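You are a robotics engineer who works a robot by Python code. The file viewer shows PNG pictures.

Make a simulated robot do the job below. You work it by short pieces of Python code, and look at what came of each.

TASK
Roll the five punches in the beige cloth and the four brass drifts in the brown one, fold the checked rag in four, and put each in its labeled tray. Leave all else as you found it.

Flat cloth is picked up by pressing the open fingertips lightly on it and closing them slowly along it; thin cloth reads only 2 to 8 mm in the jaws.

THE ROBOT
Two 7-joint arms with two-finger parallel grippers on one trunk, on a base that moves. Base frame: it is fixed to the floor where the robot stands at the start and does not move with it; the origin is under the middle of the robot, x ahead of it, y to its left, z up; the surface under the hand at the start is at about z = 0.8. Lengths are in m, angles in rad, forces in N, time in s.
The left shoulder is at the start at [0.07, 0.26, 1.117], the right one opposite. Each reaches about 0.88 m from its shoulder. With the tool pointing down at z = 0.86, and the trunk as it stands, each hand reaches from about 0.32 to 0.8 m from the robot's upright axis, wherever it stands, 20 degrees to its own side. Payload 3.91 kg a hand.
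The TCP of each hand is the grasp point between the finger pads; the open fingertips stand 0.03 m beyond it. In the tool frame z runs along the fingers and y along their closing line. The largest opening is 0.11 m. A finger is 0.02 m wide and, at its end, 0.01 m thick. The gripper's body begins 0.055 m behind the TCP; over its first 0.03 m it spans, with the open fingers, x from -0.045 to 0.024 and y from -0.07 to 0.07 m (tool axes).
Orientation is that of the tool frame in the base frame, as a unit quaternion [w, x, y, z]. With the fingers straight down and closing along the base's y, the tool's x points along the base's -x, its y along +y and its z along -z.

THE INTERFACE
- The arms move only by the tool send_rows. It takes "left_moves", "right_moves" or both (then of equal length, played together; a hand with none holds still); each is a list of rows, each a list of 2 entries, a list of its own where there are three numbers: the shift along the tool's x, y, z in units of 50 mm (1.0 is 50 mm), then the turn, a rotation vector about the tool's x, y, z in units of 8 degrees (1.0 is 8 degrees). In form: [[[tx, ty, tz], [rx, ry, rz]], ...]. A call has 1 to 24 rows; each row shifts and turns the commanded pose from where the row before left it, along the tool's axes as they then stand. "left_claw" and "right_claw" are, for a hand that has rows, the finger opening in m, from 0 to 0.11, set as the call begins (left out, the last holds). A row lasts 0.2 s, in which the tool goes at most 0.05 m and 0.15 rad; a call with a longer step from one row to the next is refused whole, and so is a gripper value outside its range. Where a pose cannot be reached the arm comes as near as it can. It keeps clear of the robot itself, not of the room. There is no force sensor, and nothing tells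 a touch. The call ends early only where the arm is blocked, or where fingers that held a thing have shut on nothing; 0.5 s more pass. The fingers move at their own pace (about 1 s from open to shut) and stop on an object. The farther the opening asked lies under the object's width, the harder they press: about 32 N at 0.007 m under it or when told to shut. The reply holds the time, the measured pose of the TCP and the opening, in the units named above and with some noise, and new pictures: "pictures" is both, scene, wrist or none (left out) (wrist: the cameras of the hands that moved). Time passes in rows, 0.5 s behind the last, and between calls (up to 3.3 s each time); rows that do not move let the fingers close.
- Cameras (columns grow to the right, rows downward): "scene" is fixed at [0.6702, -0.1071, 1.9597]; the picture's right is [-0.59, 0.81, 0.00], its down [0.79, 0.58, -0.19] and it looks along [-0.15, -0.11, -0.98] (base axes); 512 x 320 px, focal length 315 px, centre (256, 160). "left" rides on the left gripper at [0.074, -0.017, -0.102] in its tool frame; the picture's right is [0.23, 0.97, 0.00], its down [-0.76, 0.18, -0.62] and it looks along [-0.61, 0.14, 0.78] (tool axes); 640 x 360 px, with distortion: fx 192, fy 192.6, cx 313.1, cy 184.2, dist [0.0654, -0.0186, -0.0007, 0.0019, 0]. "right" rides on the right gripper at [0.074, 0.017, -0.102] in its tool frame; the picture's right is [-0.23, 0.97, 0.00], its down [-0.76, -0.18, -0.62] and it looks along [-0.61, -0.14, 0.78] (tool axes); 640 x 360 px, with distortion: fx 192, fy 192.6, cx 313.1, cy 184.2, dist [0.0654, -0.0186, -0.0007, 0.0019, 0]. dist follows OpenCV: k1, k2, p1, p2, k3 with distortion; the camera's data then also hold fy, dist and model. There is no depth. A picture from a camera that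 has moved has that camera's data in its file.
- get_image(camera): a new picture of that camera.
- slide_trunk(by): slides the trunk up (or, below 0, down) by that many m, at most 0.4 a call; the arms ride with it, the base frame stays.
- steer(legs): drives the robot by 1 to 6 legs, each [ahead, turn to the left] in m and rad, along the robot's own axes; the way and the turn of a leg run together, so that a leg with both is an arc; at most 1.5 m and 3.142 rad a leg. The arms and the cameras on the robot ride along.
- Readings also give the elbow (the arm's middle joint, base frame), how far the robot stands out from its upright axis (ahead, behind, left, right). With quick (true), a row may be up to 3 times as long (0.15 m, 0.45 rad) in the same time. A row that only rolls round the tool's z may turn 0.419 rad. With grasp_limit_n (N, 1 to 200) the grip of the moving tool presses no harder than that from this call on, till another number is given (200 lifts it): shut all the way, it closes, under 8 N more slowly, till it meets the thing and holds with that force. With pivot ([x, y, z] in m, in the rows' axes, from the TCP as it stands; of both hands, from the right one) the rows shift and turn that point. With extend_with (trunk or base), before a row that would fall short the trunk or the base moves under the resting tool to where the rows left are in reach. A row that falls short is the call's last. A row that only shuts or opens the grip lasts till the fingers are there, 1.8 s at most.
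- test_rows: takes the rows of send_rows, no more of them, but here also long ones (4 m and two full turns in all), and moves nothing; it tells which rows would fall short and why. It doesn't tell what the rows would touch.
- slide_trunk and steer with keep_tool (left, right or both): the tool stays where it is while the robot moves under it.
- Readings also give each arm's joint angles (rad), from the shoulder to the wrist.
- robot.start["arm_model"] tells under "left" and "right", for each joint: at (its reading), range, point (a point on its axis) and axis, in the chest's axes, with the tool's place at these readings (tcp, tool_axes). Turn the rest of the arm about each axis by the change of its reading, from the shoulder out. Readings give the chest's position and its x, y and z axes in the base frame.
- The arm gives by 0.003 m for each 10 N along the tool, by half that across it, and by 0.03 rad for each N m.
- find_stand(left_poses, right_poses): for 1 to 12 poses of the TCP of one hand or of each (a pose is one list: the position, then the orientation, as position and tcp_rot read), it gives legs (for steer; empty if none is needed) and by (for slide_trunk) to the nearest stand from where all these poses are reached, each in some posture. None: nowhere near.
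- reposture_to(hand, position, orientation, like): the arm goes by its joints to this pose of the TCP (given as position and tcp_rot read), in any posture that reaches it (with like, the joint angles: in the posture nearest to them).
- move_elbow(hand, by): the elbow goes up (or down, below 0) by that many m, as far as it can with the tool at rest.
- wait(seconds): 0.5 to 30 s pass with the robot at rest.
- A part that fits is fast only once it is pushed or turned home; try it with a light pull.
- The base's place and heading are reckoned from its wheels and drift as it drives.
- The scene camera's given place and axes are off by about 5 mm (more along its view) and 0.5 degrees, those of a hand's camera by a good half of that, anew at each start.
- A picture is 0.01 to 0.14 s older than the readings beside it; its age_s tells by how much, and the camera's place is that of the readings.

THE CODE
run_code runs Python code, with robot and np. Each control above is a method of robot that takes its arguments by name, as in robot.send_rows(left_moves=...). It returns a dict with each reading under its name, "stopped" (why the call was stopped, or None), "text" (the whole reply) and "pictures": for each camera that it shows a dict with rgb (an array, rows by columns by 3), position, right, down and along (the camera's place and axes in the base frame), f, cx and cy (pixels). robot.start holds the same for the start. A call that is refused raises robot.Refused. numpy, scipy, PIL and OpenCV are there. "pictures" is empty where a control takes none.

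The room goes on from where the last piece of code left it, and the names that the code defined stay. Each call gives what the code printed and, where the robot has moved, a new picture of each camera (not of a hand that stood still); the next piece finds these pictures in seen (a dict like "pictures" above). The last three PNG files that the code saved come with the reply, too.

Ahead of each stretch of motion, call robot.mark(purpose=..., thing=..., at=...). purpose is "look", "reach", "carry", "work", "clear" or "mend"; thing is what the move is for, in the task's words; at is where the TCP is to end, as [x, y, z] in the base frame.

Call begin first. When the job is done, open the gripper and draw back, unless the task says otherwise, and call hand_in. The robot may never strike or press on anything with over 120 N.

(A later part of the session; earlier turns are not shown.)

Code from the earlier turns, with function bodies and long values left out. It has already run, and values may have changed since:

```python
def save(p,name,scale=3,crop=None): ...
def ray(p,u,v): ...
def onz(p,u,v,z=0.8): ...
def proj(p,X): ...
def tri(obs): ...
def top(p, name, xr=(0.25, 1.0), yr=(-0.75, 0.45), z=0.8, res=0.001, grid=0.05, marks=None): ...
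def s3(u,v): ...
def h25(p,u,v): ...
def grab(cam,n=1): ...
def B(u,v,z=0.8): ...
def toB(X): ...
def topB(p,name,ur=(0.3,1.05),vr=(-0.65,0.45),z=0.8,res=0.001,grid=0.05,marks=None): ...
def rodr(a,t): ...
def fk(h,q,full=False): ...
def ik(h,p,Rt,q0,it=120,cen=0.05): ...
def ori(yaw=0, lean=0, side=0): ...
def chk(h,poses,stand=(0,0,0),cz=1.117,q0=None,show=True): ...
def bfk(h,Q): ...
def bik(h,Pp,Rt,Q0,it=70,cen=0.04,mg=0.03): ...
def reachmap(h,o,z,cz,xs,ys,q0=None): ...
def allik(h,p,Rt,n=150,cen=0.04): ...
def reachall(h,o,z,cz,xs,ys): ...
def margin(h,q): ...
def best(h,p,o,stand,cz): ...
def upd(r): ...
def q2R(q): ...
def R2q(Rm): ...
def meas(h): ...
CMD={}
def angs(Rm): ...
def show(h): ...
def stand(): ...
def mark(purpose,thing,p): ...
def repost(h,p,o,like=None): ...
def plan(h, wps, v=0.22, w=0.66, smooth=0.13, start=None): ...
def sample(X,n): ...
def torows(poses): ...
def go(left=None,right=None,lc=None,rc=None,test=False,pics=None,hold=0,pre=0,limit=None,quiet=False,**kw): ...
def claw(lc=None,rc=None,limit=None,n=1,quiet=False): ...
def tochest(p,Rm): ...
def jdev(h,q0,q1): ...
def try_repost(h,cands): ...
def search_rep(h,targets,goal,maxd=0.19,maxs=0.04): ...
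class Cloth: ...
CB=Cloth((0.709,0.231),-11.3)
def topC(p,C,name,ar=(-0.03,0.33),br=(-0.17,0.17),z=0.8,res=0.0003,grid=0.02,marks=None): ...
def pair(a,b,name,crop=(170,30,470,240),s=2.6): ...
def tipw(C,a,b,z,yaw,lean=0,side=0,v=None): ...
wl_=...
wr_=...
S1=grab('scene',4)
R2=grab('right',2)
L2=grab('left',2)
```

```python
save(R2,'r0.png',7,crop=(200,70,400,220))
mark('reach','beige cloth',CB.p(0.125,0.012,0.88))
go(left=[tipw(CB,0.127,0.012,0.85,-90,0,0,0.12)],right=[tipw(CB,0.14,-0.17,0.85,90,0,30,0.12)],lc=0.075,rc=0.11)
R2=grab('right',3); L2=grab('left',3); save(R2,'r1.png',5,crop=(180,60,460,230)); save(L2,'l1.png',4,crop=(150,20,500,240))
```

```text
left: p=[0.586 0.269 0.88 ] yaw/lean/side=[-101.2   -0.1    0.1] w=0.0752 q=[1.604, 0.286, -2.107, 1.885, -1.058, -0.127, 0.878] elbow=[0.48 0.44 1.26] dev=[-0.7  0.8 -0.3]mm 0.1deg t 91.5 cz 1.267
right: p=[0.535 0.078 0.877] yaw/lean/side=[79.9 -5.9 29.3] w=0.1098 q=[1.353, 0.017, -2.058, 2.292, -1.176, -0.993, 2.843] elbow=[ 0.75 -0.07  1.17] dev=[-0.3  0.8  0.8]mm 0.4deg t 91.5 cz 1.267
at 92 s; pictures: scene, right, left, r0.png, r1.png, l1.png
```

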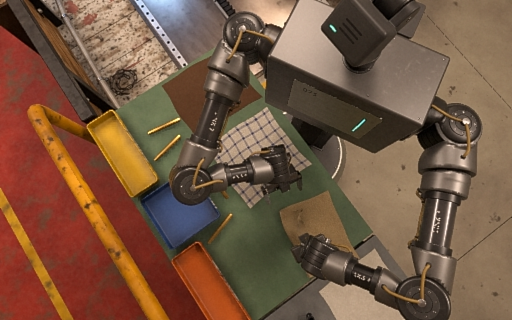

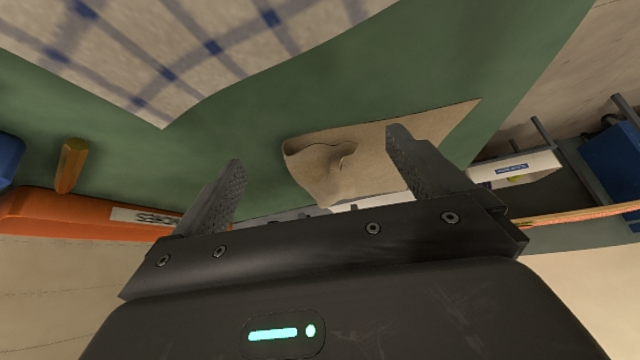

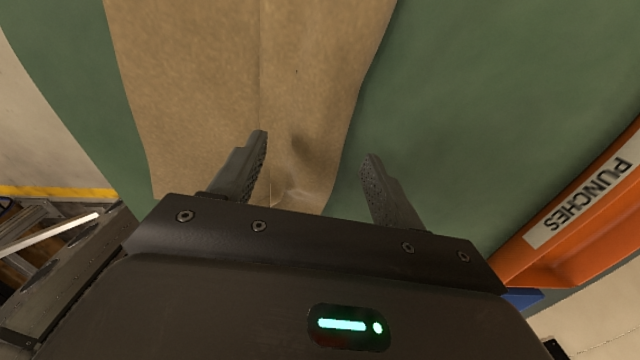

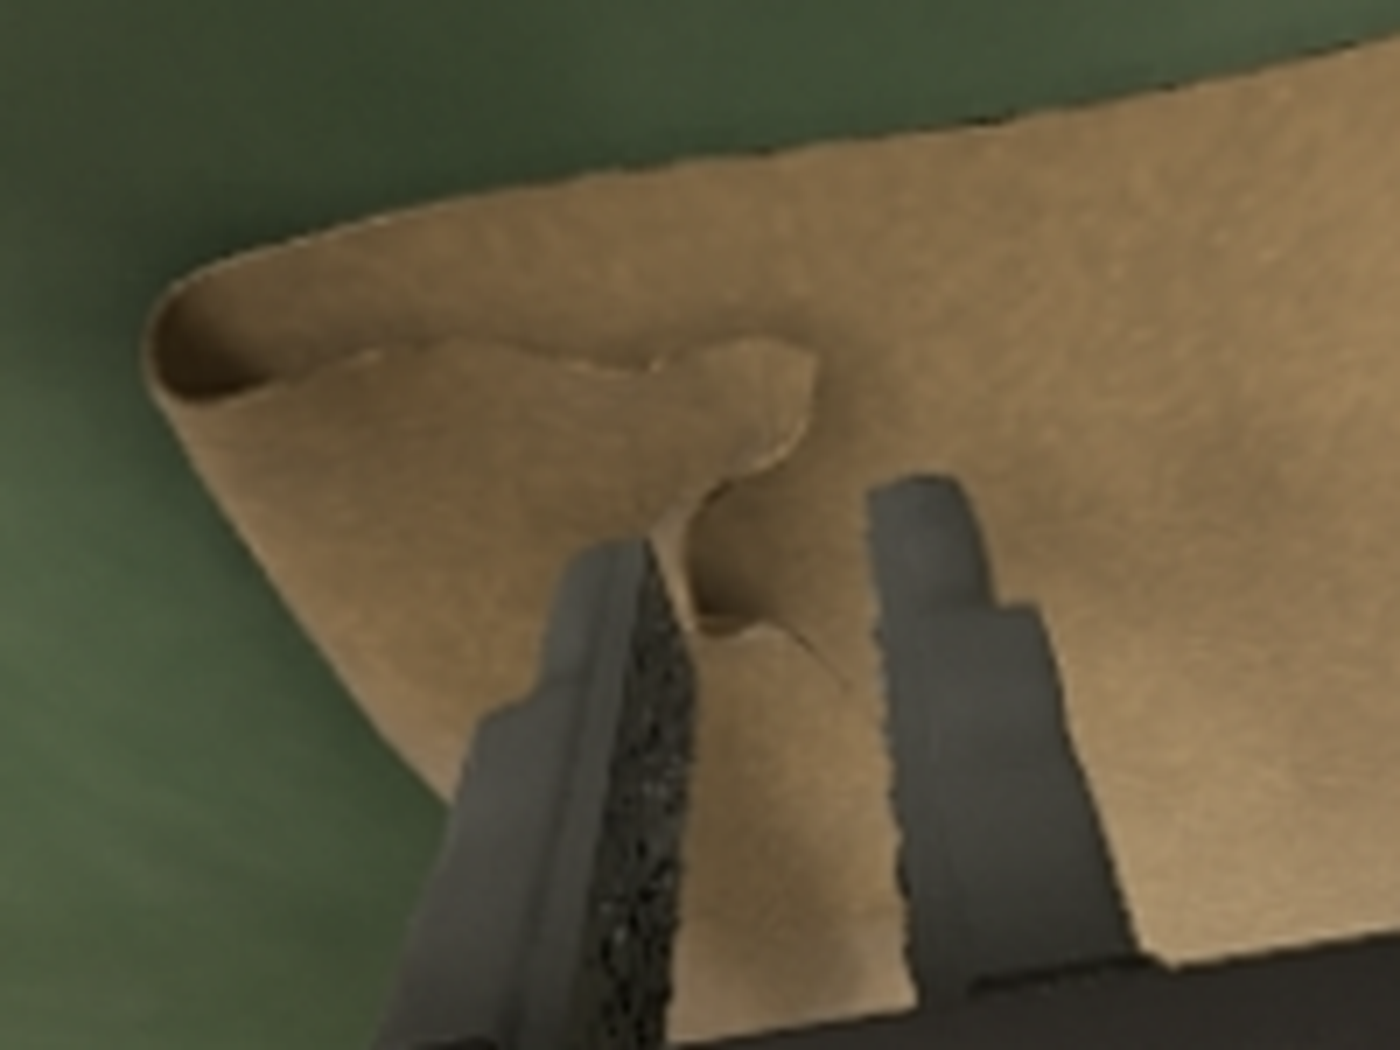

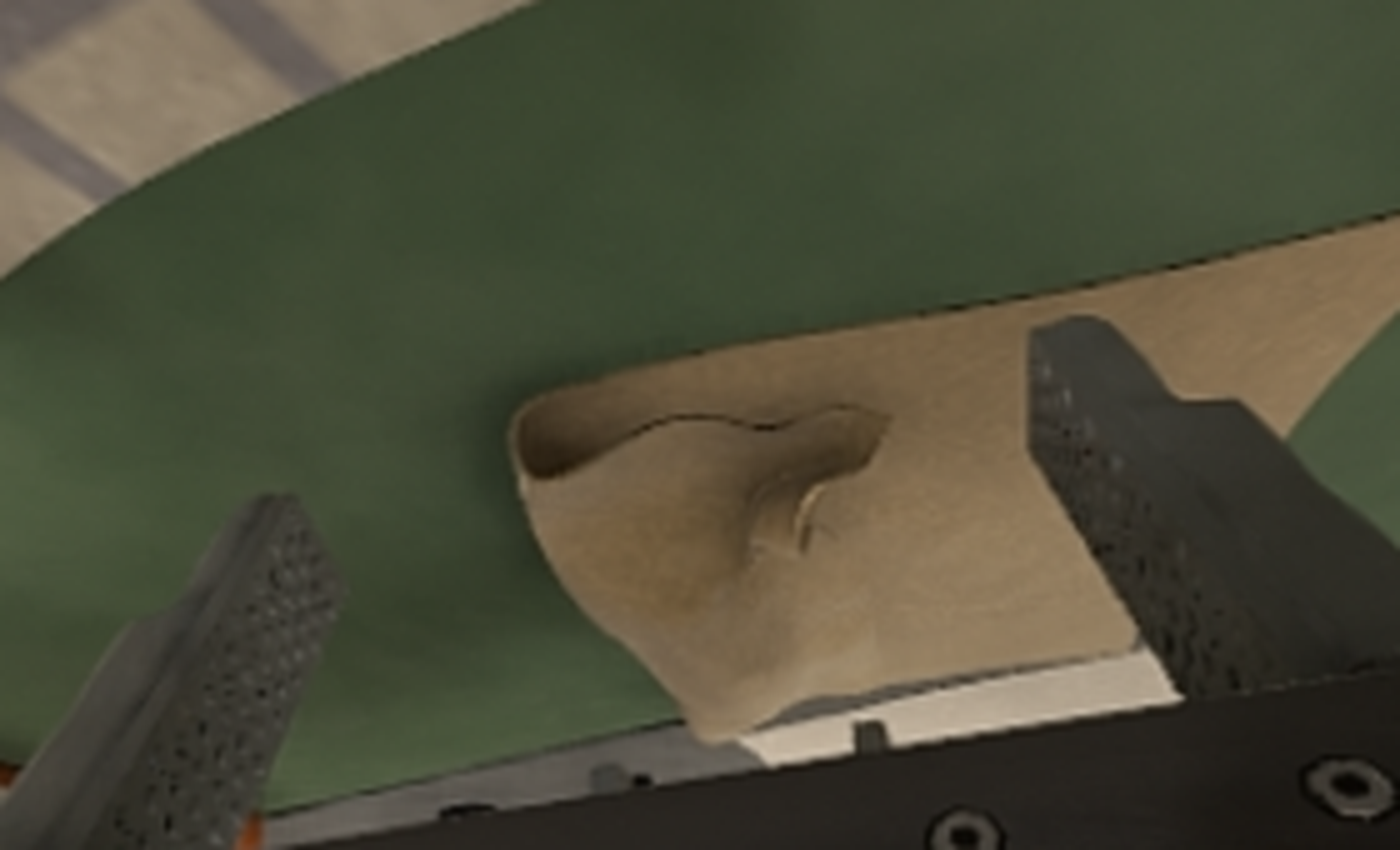

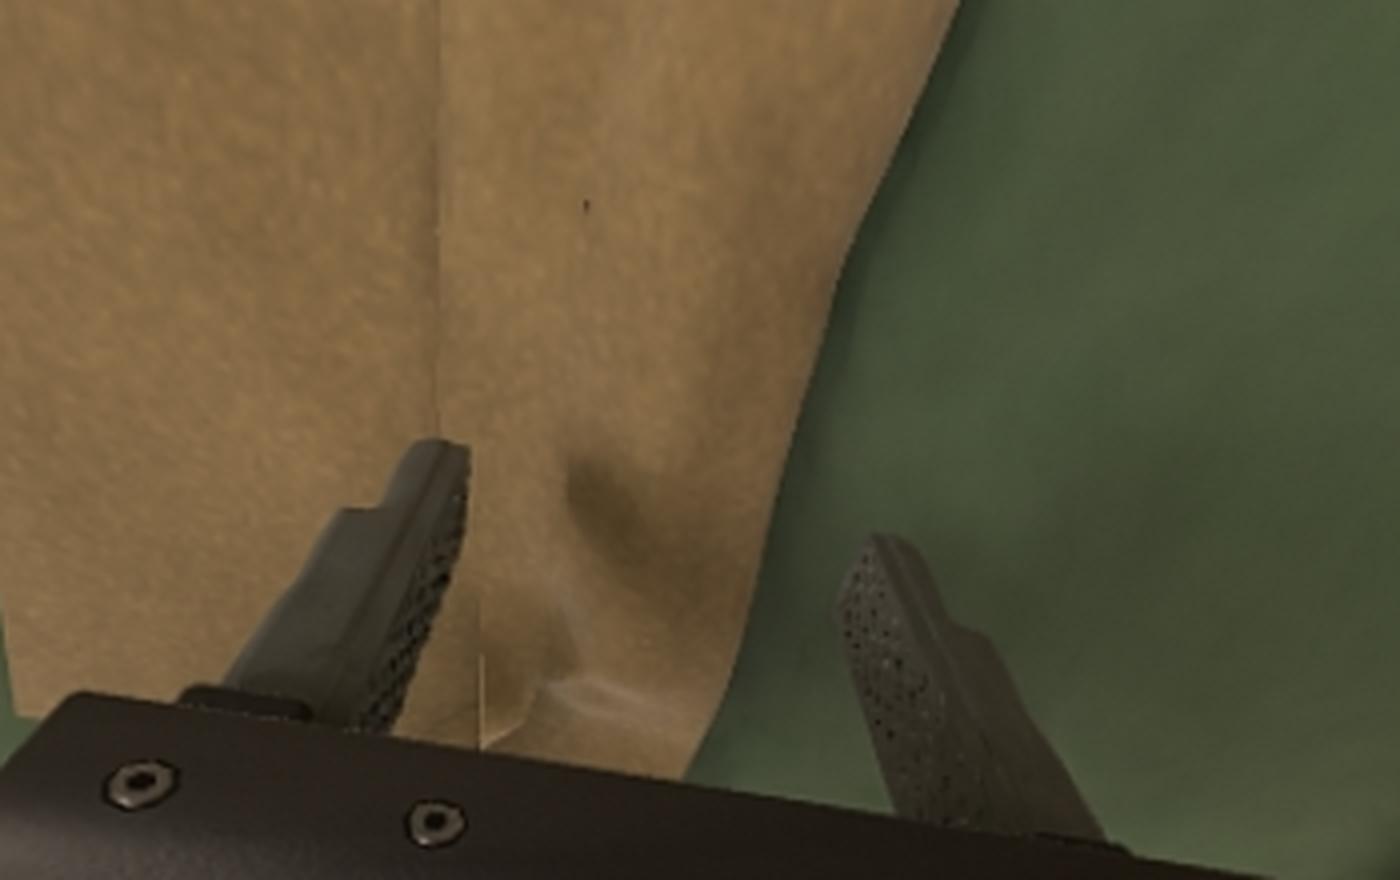

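```python
topC(L2,CB,'t2.png',ar=(0.04,0.32),br=(-0.14,0.14),z=0.803,res=0.0003,grid=0.01)
st,cz=stand()
for hd in (42,46,50):
    s2=(st[0],st[1],hd); print(hd)
    for h,a,b,z,o in [('right',0.265,-0.08,0.83,(78.7,0,0)),('right',0.265,-0.08,0.87,(78.7,0,0)),('right',0.15,-0.08,0.93,(78.7,0,0)),('right',0.06,-0.08,0.84,(78.7,15,0)),('left',0.265,0.08,0.83,(-101.3,0,0)),('left',0.15,0.08,0.93,(-101.3,0,0)),('left',0.06,0.08,0.84,(-101.3,0,0)),('left',0.07,0.08,0.84,(-101.3,12,-10))]:
        print('  ',h,a,o,best(h,CB.p(a,b,z),o,s2,cz))
```

```text
42
   right 0.265 (78.7, 0, 0) m=0.12 q=[ 1.28 -0.28 -1.92  1.66 -1.33 -0.3   2.88] elb=[ 0.41 -0.13  1.16]
   right 0.265 (78.7, 0, 0) m=0.03 q=[ 1.38 -0.29 -1.88  1.75 -1.35 -0.22  2.97] elb=[ 0.42 -0.12  1.19]
   right 0.15 (78.7, 0, 0) m=0.12 q=[ 1.63 -0.02 -1.93  1.96 -1.21 -0.07  2.88] elb=[ 0.45 -0.22  1.28]
   right 0.06 (78.7, 15, 0) m=0.32 q=[ 1.33  0.31 -1.82  1.66 -1.14 -0.02  2.25] elb=[ 0.43 -0.35  1.17]
   left 0.265 (-101.3, 0, 0) m=0.31 q=[ 1.39  0.41 -1.96  1.83 -1.16 -0.27  0.46] elb=[0.42 0.39 1.19]
   left 0.15 (-101.3, 0, 0) m=0.31 q=[ 1.66  0.15 -1.99  1.62 -1.16  0.07  0.54] elb=[0.45 0.29 1.29]
   left 0.06 (-101.3, 0, 0) m=0.25 q=[ 1.38 -0.12 -1.9   0.93 -1.21  0.03  0.16] elb=[0.43 0.19 1.19]
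   left 0.07 (-101.3, 12, -10) m=0.07 q=[ 1.43 -0.33 -2.46  0.61 -1.05  0.81  0.15] elb=[0.42 0.12 1.19]
46
   right 0.265 (78.7, 0, 0) m=0.05 q=[ 1.29 -0.22 -1.93  1.72 -1.32 -0.31  2.96] elb=[ 0.42 -0.15  1.16]
   right 0.265 (78.7, 0, 0) NO 0.006
   right 0.15 (78.7, 0, 0) m=0.05 q=[ 1.64  0.04 -1.94  2.03 -1.21 -0.1   2.95] elb=[ 0.45 -0.25  1.28]
   right 0.06 (78.7, 15, 0) m=0.33 q=[ 1.32  0.4  -1.81  1.73 -1.14 -0.06  2.3 ] elb=[ 0.42 -0.38  1.17]
   left 0.265 (-101.3, 0, 0) m=0.31 q=[ 1.4   0.33 -1.96  1.75 -1.16 -0.24  0.41] elb=[0.43 0.35 1.19]
   left 0.15 (-101.3, 0, 0) m=0.31 q=[ 1.65  0.06 -1.99  1.53 -1.16  0.1   0.48] elb=[0.45 0.25 1.29]
   left 0.06 (-101.3, 0, 0) m=0.15 q=[ 1.36 -0.25 -1.89  0.74 -1.24  0.05  0.03] elb=[0.42 0.14 1.18]
   left 0.07 (-101.3, 12, -10) m=0.05 q=[ 1.02 -0.35 -0.07  0.29 -0.97 -1.63 -1.26] elb=[0.39 0.13 1.11]
50
   right 0.265 (78.7, 0, 0) NO 0.003
   right 0.265 (78.7, 0, 0) NO 0.014
   right 0.15 (78.7, 0, 0) NO 0.003
   right 0.06 (78.7, 15, 0) m=0.33 q=[ 1.3   0.49 -1.79  1.81 -1.14 -0.09  2.34] elb=[ 0.4  -0.41  1.17]
   left 0.265 (-101.3, 0, 0) m=0.31 q=[ 1.4   0.24 -1.96  1.68 -1.16 -0.2   0.36] elb=[0.44 0.32 1.19]
   left 0.15 (-101.3, 0, 0) m=0.30 q=[ 1.65 -0.04 -1.98  1.43 -1.17  0.13  0.41] elb=[0.45 0.22 1.28]
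   left 0.06 (-101.3, 0, 0) m=0.04 q=[ 0.93 -0.36 -0.39  0.55 -1.17 -1.45 -0.96] elb=[0.37 0.12 1.08]
   left 0.07 (-101.3, 12, -10) NO 0.027
at 92 s; pictures: t2.png
```

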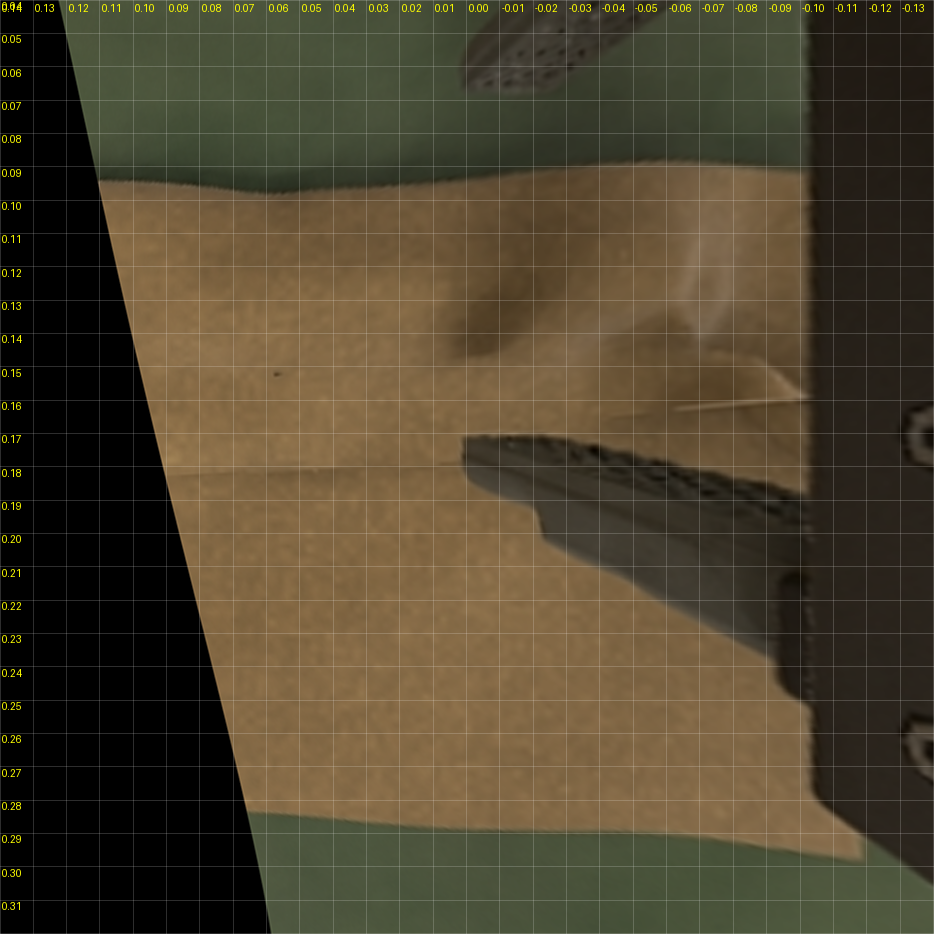

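```python
go(left=[tipw(CB,0.132,0.010,0.825,-90,0,0,0.08),tipw(CB,0.132,0.010,0.8048,-90,0,0,0.05)],lc=0.085)
R2=grab('right',2); L2=grab('left',2); pair(L2,R2,'p0.png',crop=(180,40,480,240))
mark('work','beige cloth',CB.p(0.11,0.01,0.835))
go(left=[tipw(CB,0.110,0.010,0.8048,-90,0,0,0.055)],lc=0.026,limit=20,smooth=0,hold=2)
R2=grab('right',2); L2=grab('left',2); pair(L2,R2,'p.png',crop=(180,40,480,240))
```

```text
left: p=[0.581 0.267 0.835] yaw/lean/side=[-101.3   -0.1    0.1] w=0.0851 q=[1.508, 0.276, -2.136, 1.813, -1.014, -0.195, 0.82] elbow=[0.48 0.44 1.23] dev=[-0.3 -0.  -0.3]mm 0.1deg t 93.1 cz 1.267
left: p=[0.603 0.263 0.835] yaw/lean/side=[-101.3    0.2    0.1] w=0.0562 q=[1.506, 0.236, -2.122, 1.728, -1.021, -0.143, 0.789] elbow=[0.49 0.43 1.23] dev=[-0.4  0.1 -0.3]mm 0.3deg t 94.3 cz 1.267
at 95 s; pictures: scene, left, p0.png, p.png
```

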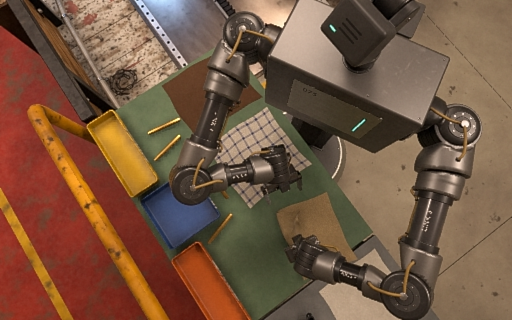

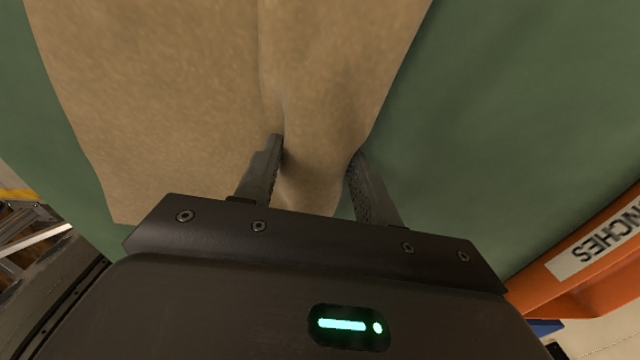

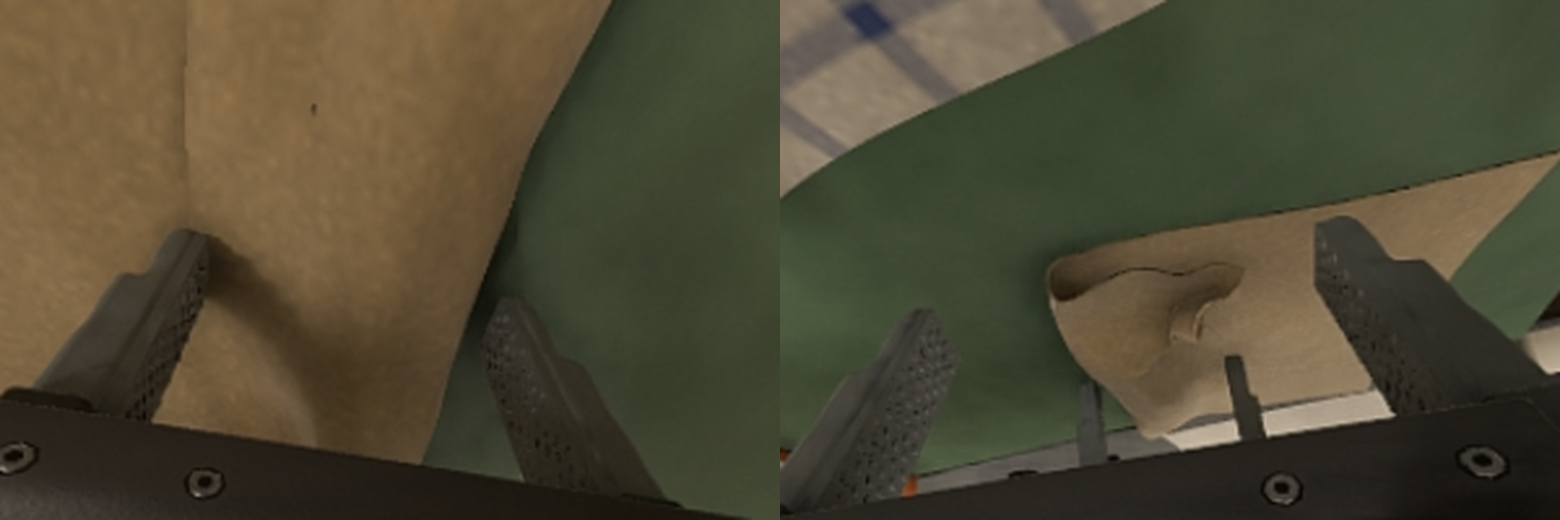

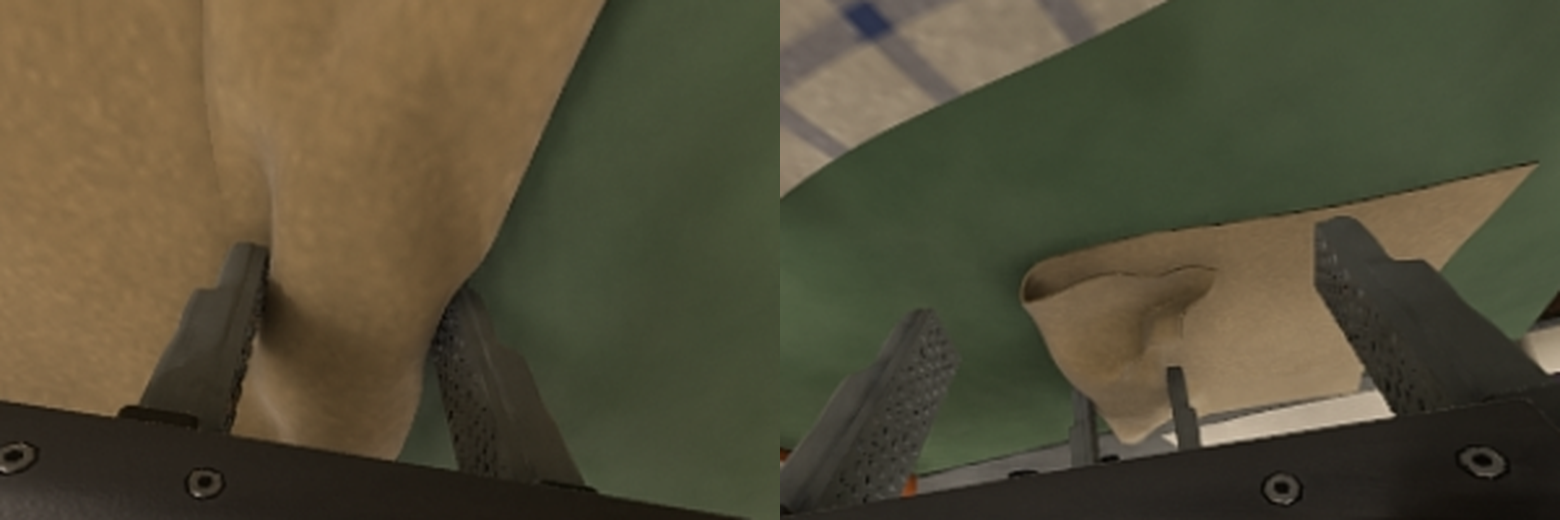

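```python
claw(lc=0.026,limit=200)
R2=grab('right',2); L2=grab('left',2); pair(L2,R2,'p.png',crop=(180,40,480,240))
```

```text
left: p=[0.603 0.263 0.834] yaw/lean/side=[-101.3   -0.2   -0.1] w=0.0369 q=[1.513, 0.237, -2.136, 1.737, -1.002, -0.15, 0.792] elbow=[0.49 0.43 1.23] dev=[-0.1  0.4 -0.4]mm 0.3deg t 95.8 cz 1.2672
at 96 s; pictures: scene, left, p.png
```

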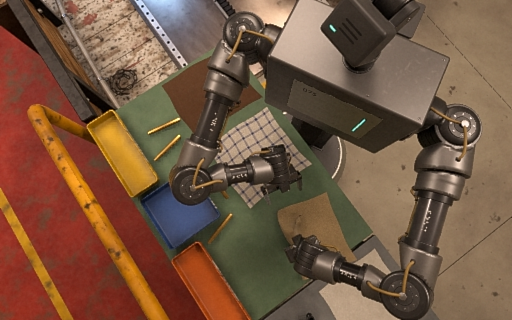

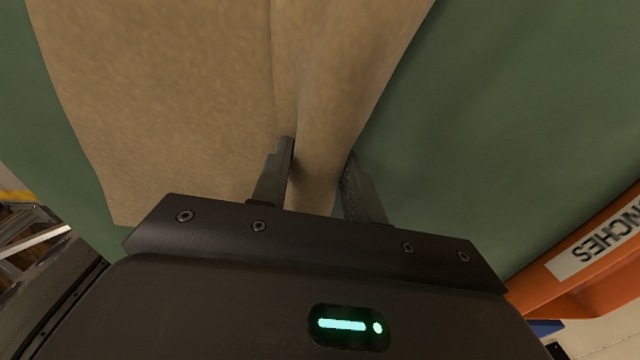

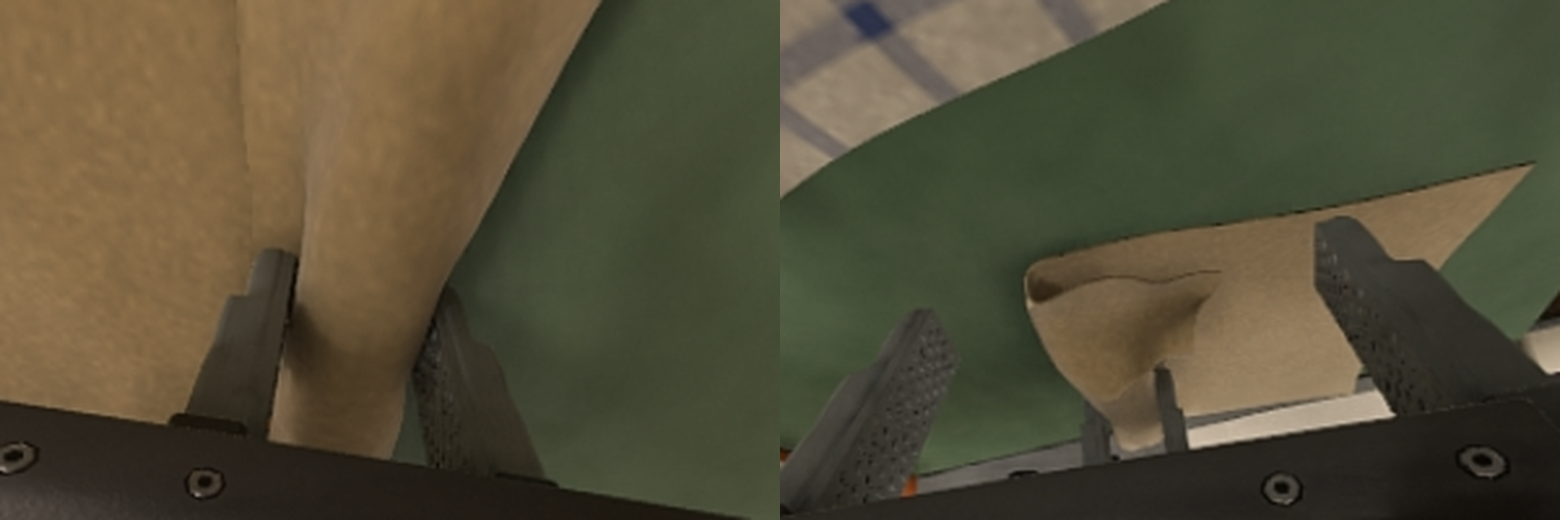

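```python
C2=Cloth((0.725,0.237),0.0)
mark('work','beige cloth',C2.p(0,0.01,0.835))
go(left=[tipw(CB,0.095,0.010,0.8065,-90,0,0,0.06),tipw(C2,0.012,0.01,0.8065,-90,0,0,0.09),tipw(C2,0.0,0.01,0.8048,-90,0,0,0.05)])
R2=grab('right',2); L2=grab('left',2); pair(L2,R2,'p.png',crop=(150,40,450,240))
S1=grab('scene',4); topC(S1,C2,'t0.png',ar=(-0.1,0.28),br=(-0.19,0.19),z=0.803,res=0.0004)
topC(L2,C2,'t2.png',ar=(-0.06,0.24),br=(-0.15,0.15),z=0.802,res=0.0003,grid=0.01)
```

```text
left: p=[0.724 0.246 0.836] yaw/lean/side=[-90.1   0.2  -0. ] w=0.0361 q=[1.47, -0.017, -2.094, 1.14, -1.054, 0.119, 0.73] elbow=[0.54 0.34 1.21] dev=[-0.9 -0.5  1.1]mm 0.2deg t 98.3 cz 1.2672
at 98 s; pictures: scene, left, p.png, t0.png, t2.png
```

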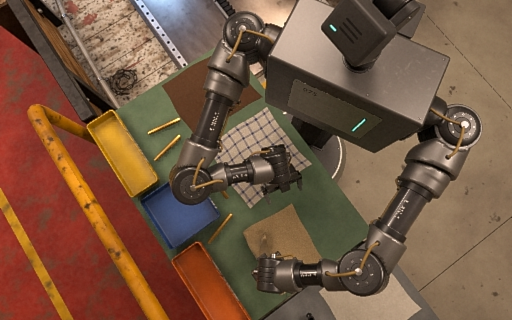

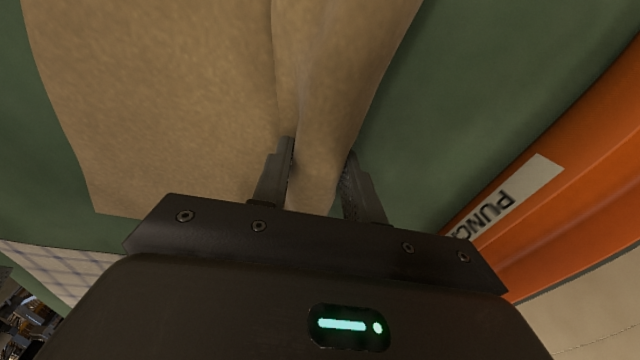

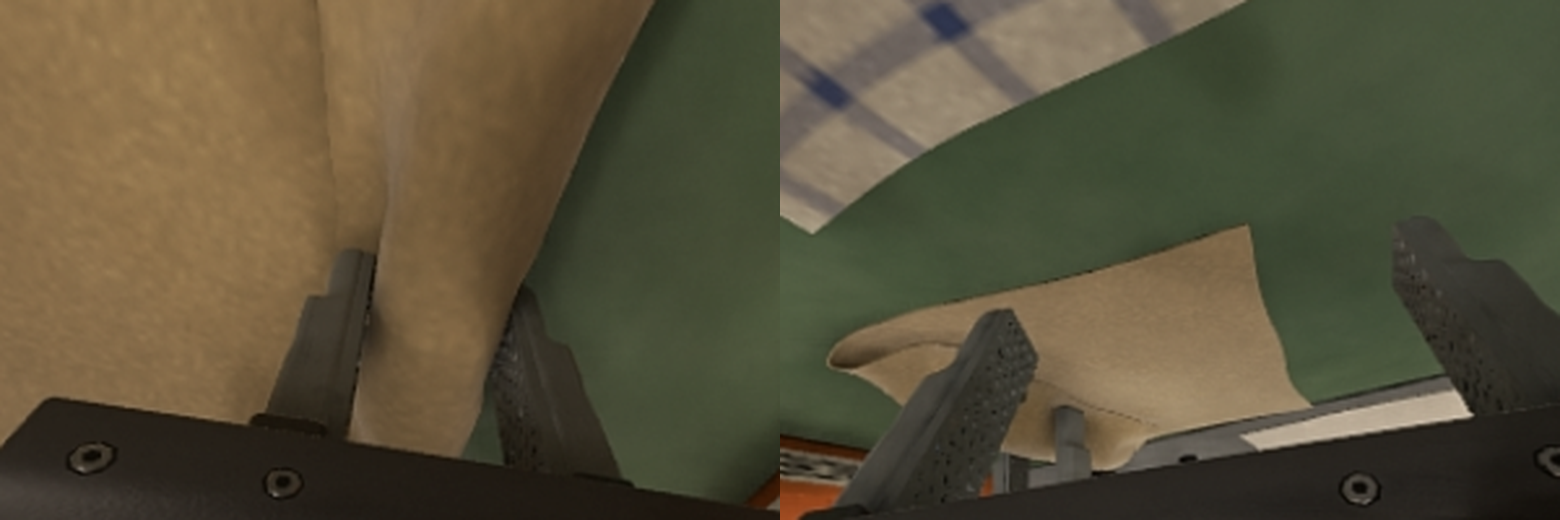

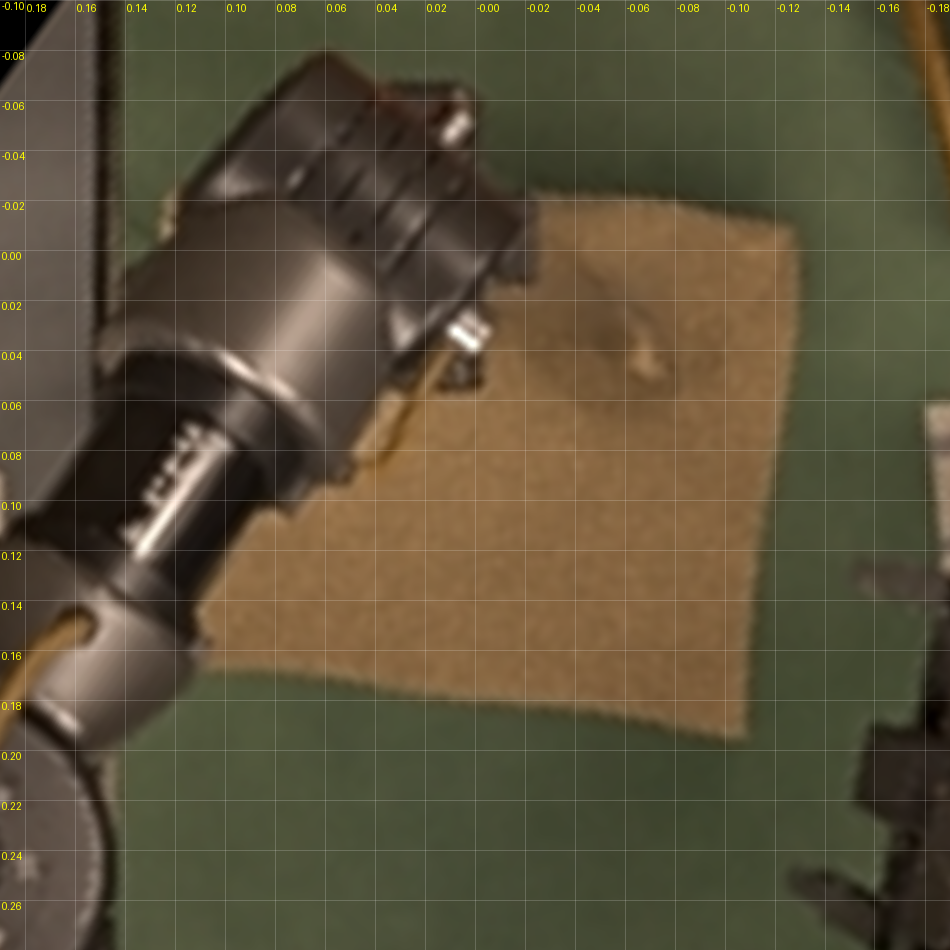

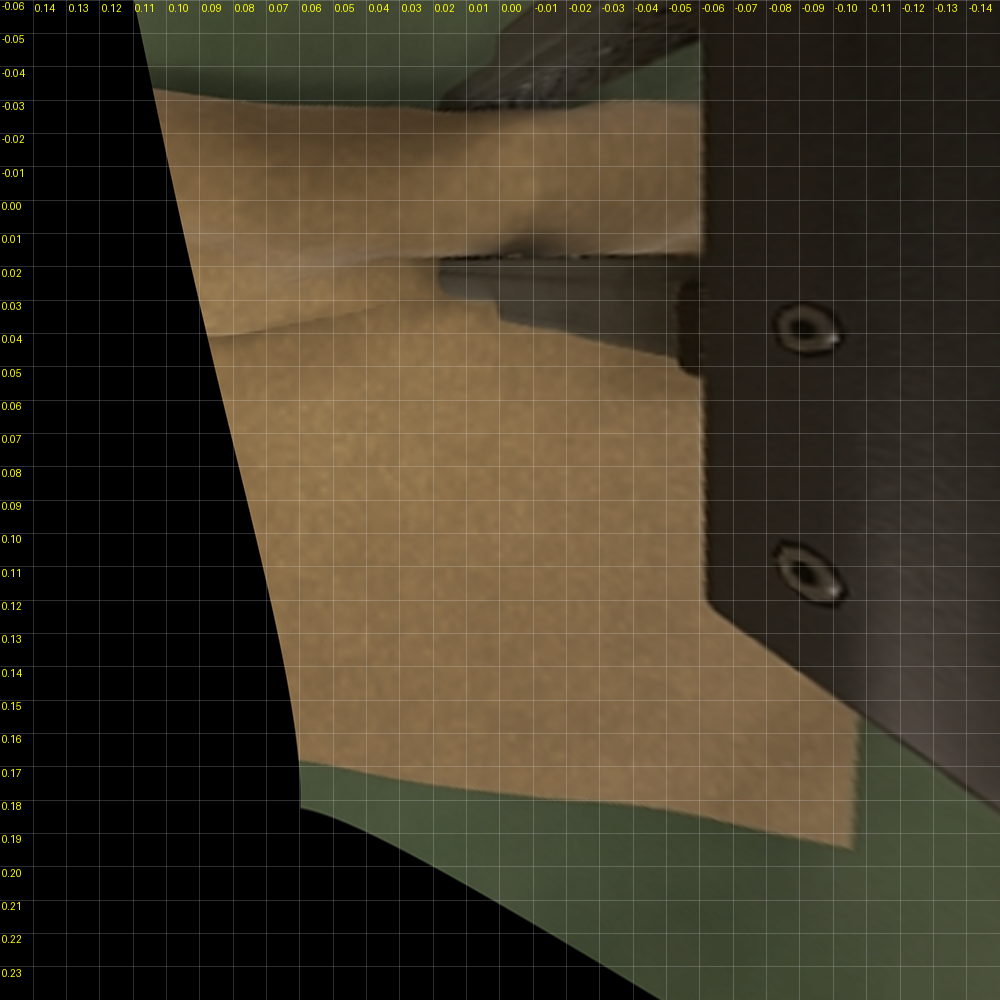

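```python
mark('clear','beige cloth',C2.p(0,0.02,0.88))
claw(lc=0.048,quiet=True)
wl_=[tipw(C2,0.0,0.012,0.85,-90,0,0,0.12),tipw(C2,0.139,0.102,0.845,-95,0,0,0.18),tipw(C2,0.139,0.102,0.825,-95,0,0,0.1)]
wr_=[tipw(C2,0.16,-0.07,0.825,85,0,0,0.15)]
go(left=wl_+[tipw(C2,0.139,0.102,0.80,-95)],right=wr_+[tipw(C2,0.16,-0.07,0.80,85)],test=True)
mark('reach','beige cloth',wl_[-1][0])
go(left=wl_,right=wr_,rc=0.042)
R2=grab('right',2); L2=grab('left',2)
S1=grab('scene',4); topC(S1,C2,'t0.png',ar=(-0.1,0.28),br=(-0.19,0.19),z=0.81,res=0.0004)
topC(L2,C2,'t2.png',ar=(-0.06,0.24),br=(-0.05,0.2),z=0.8015,res=0.0003,grid=0.01)
topC(R2,C2,'t1.png',ar=(-0.06,0.24),br=(-0.17,0.08),z=0.8015,res=0.0003,grid=0.01)
```

```text
test 10 rows: every row is in reach
left: p=[0.585 0.34  0.855] yaw/lean/side=[-95.   -0.1  -0.1] w=0.0483 q=[1.56, 0.424, -2.136, 1.766, -1.011, -0.117, 0.744] elbow=[0.45 0.48 1.25] dev=[-0.7  0.7 -0.5]mm 0.1deg t 106.1 cz 1.268
right: p=[0.565 0.167 0.855] yaw/lean/side=[85.2  0.1  0.1] w=0.0418 q=[1.428, -0.208, -1.951, 1.599, -1.222, -0.148, 2.374] elbow=[ 0.7 -0.   1.2] dev=[-0.2  0.2  0.4]mm 0.2deg t 106.1 cz 1.268
at 106 s; pictures: scene, right, left, t0.png, t2.png, t1.png
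```

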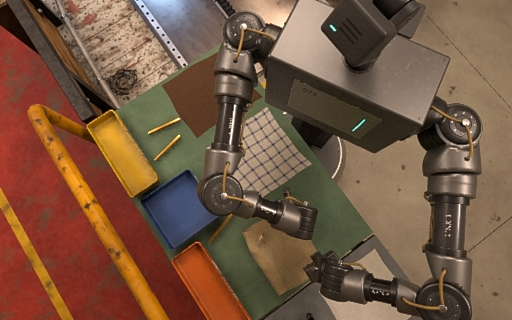

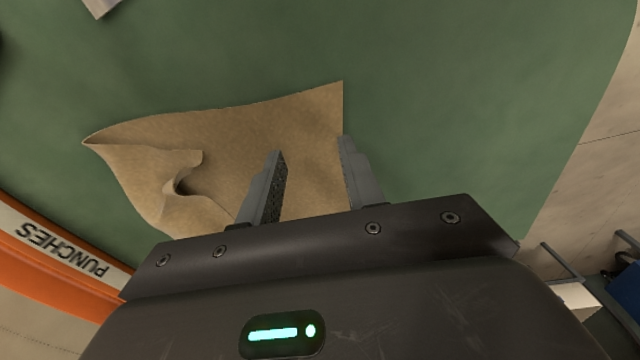

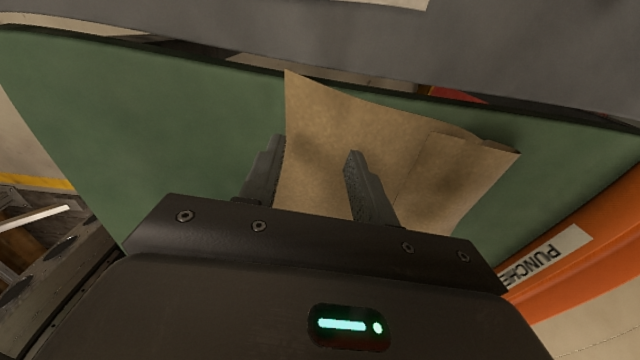

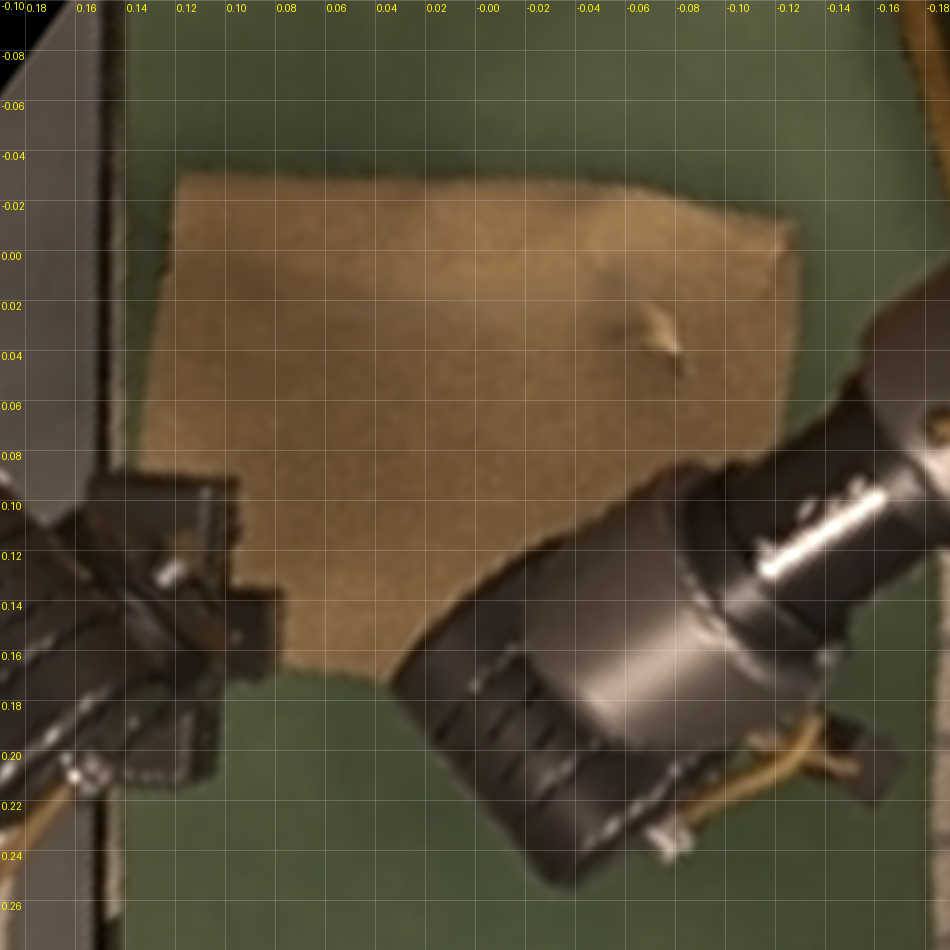

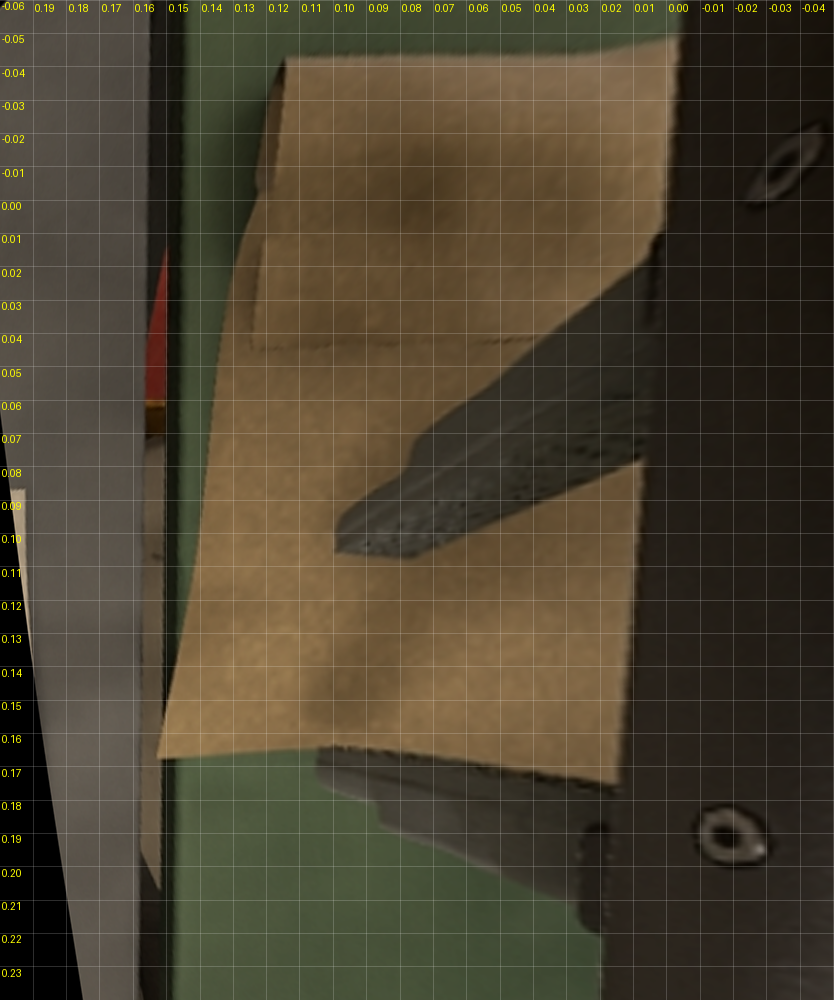

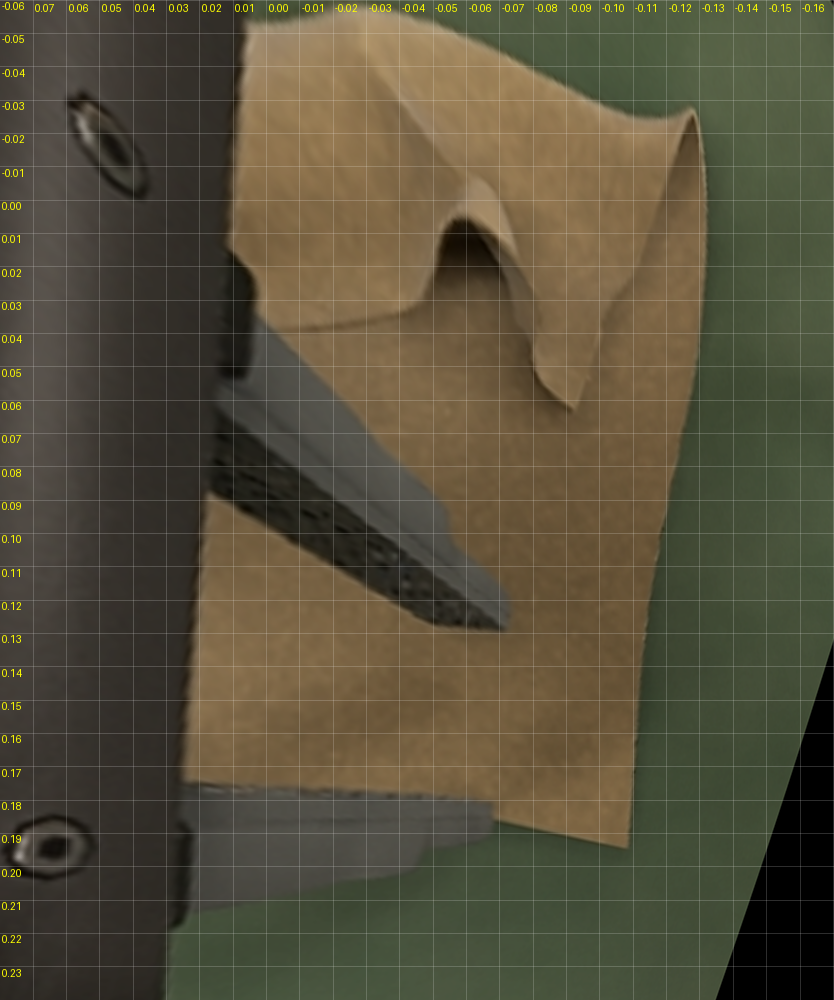

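```python
go(left=[tipw(C2,0.137,0.102,0.808,-95,0,0,0.06),tipw(C2,0.137,0.102,0.7985,-95,0,0,0.03)],right=[tipw(C2,0.1575,-0.07,0.808,85,0,0,0.06),tipw(C2,0.1575,-0.07,0.7985,85,0,0,0.03)],lc=0.042,smooth=0.08)
mark('work','beige cloth',CMD['left'][0])
claw(lc=0.0,rc=0.0,limit=7)
R2=grab('right',2); L2=grab('left',2); pair(L2,R2,'p.png')
```

```text
left: p=[0.588 0.339 0.831] yaw/lean/side=[-94.8  -0.1   0.1] w=0.0422 q=[1.51, 0.405, -2.143, 1.703, -0.984, -0.131, 0.705] elbow=[0.45 0.47 1.23] dev=[0.  0.  2.9]mm 0.2deg t 107.2 cz 1.2683
right: p=[0.568 0.167 0.831] yaw/lean/side=[85.2  0.1  0.1] w=0.0418 q=[1.381, -0.208, -1.984, 1.539, -1.189, -0.173, 2.321] elbow=[ 0.7  -0.    1.19] dev=[0.3 0.  2.9]mm 0.2deg t 107.2 cz 1.2683
left: p=[0.589 0.338 0.832] yaw/lean/side=[-95.    0.    0.2] w=0.0027 q=[1.508, 0.403, -2.142, 1.703, -0.988, -0.134, 0.709] elbow=[0.45 0.47 1.23] dev=[ 0.6 -0.9  3. ]mm 0.2deg t 110.4 cz 1.268
right: p=[0.567 0.167 0.831] yaw/lean/side=[85.2  0.   0.2] w=0.0027 q=[1.381, -0.209, -1.983, 1.543, -1.192, -0.178, 2.325] elbow=[ 0.7  -0.    1.19] dev=[-0.5  0.   2.9]mm 0.2deg t 110.4 cz 1.268
at 110 s; pictures: scene, right, left, p.png
```

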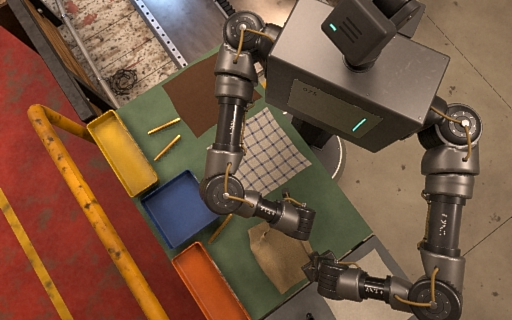

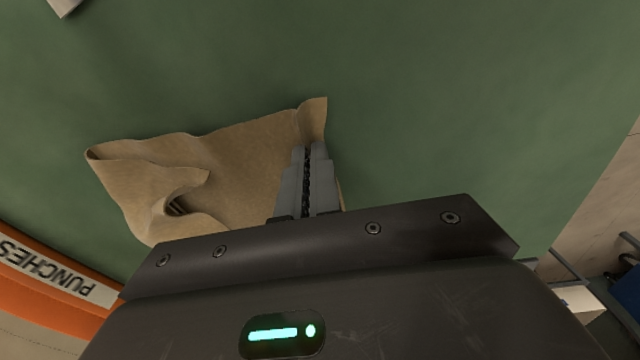

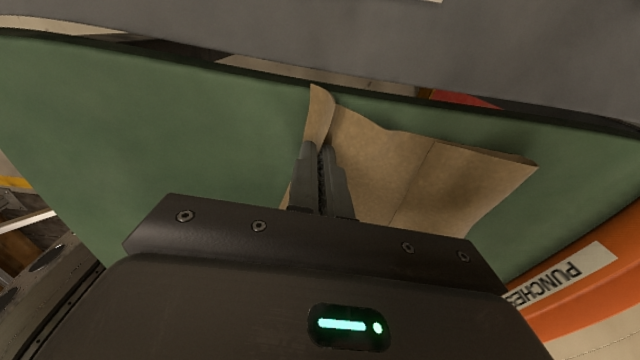

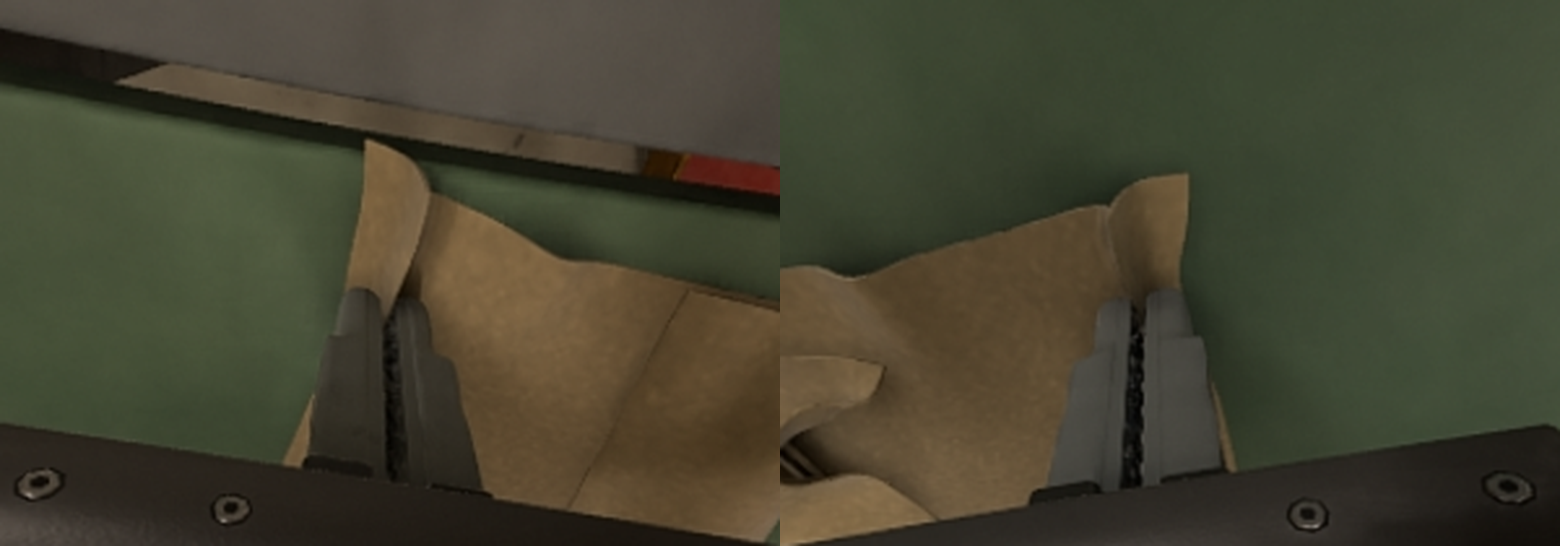

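```python
S1=grab('scene',4); topC(S1,C2,'t0.png',ar=(-0.1,0.28),br=(-0.19,0.19),z=0.81,res=0.0004)
topC(L2,C2,'t2.png',ar=(-0.06,0.2),br=(-0.05,0.2),z=0.808,res=0.0003,grid=0.01)
topC(R2,C2,'t1.png',ar=(-0.06,0.2),br=(-0.17,0.08),z=0.808,res=0.0003,grid=0.01)
```

```text
at 110 s; pictures: t0.png, t2.png, t1.png
```

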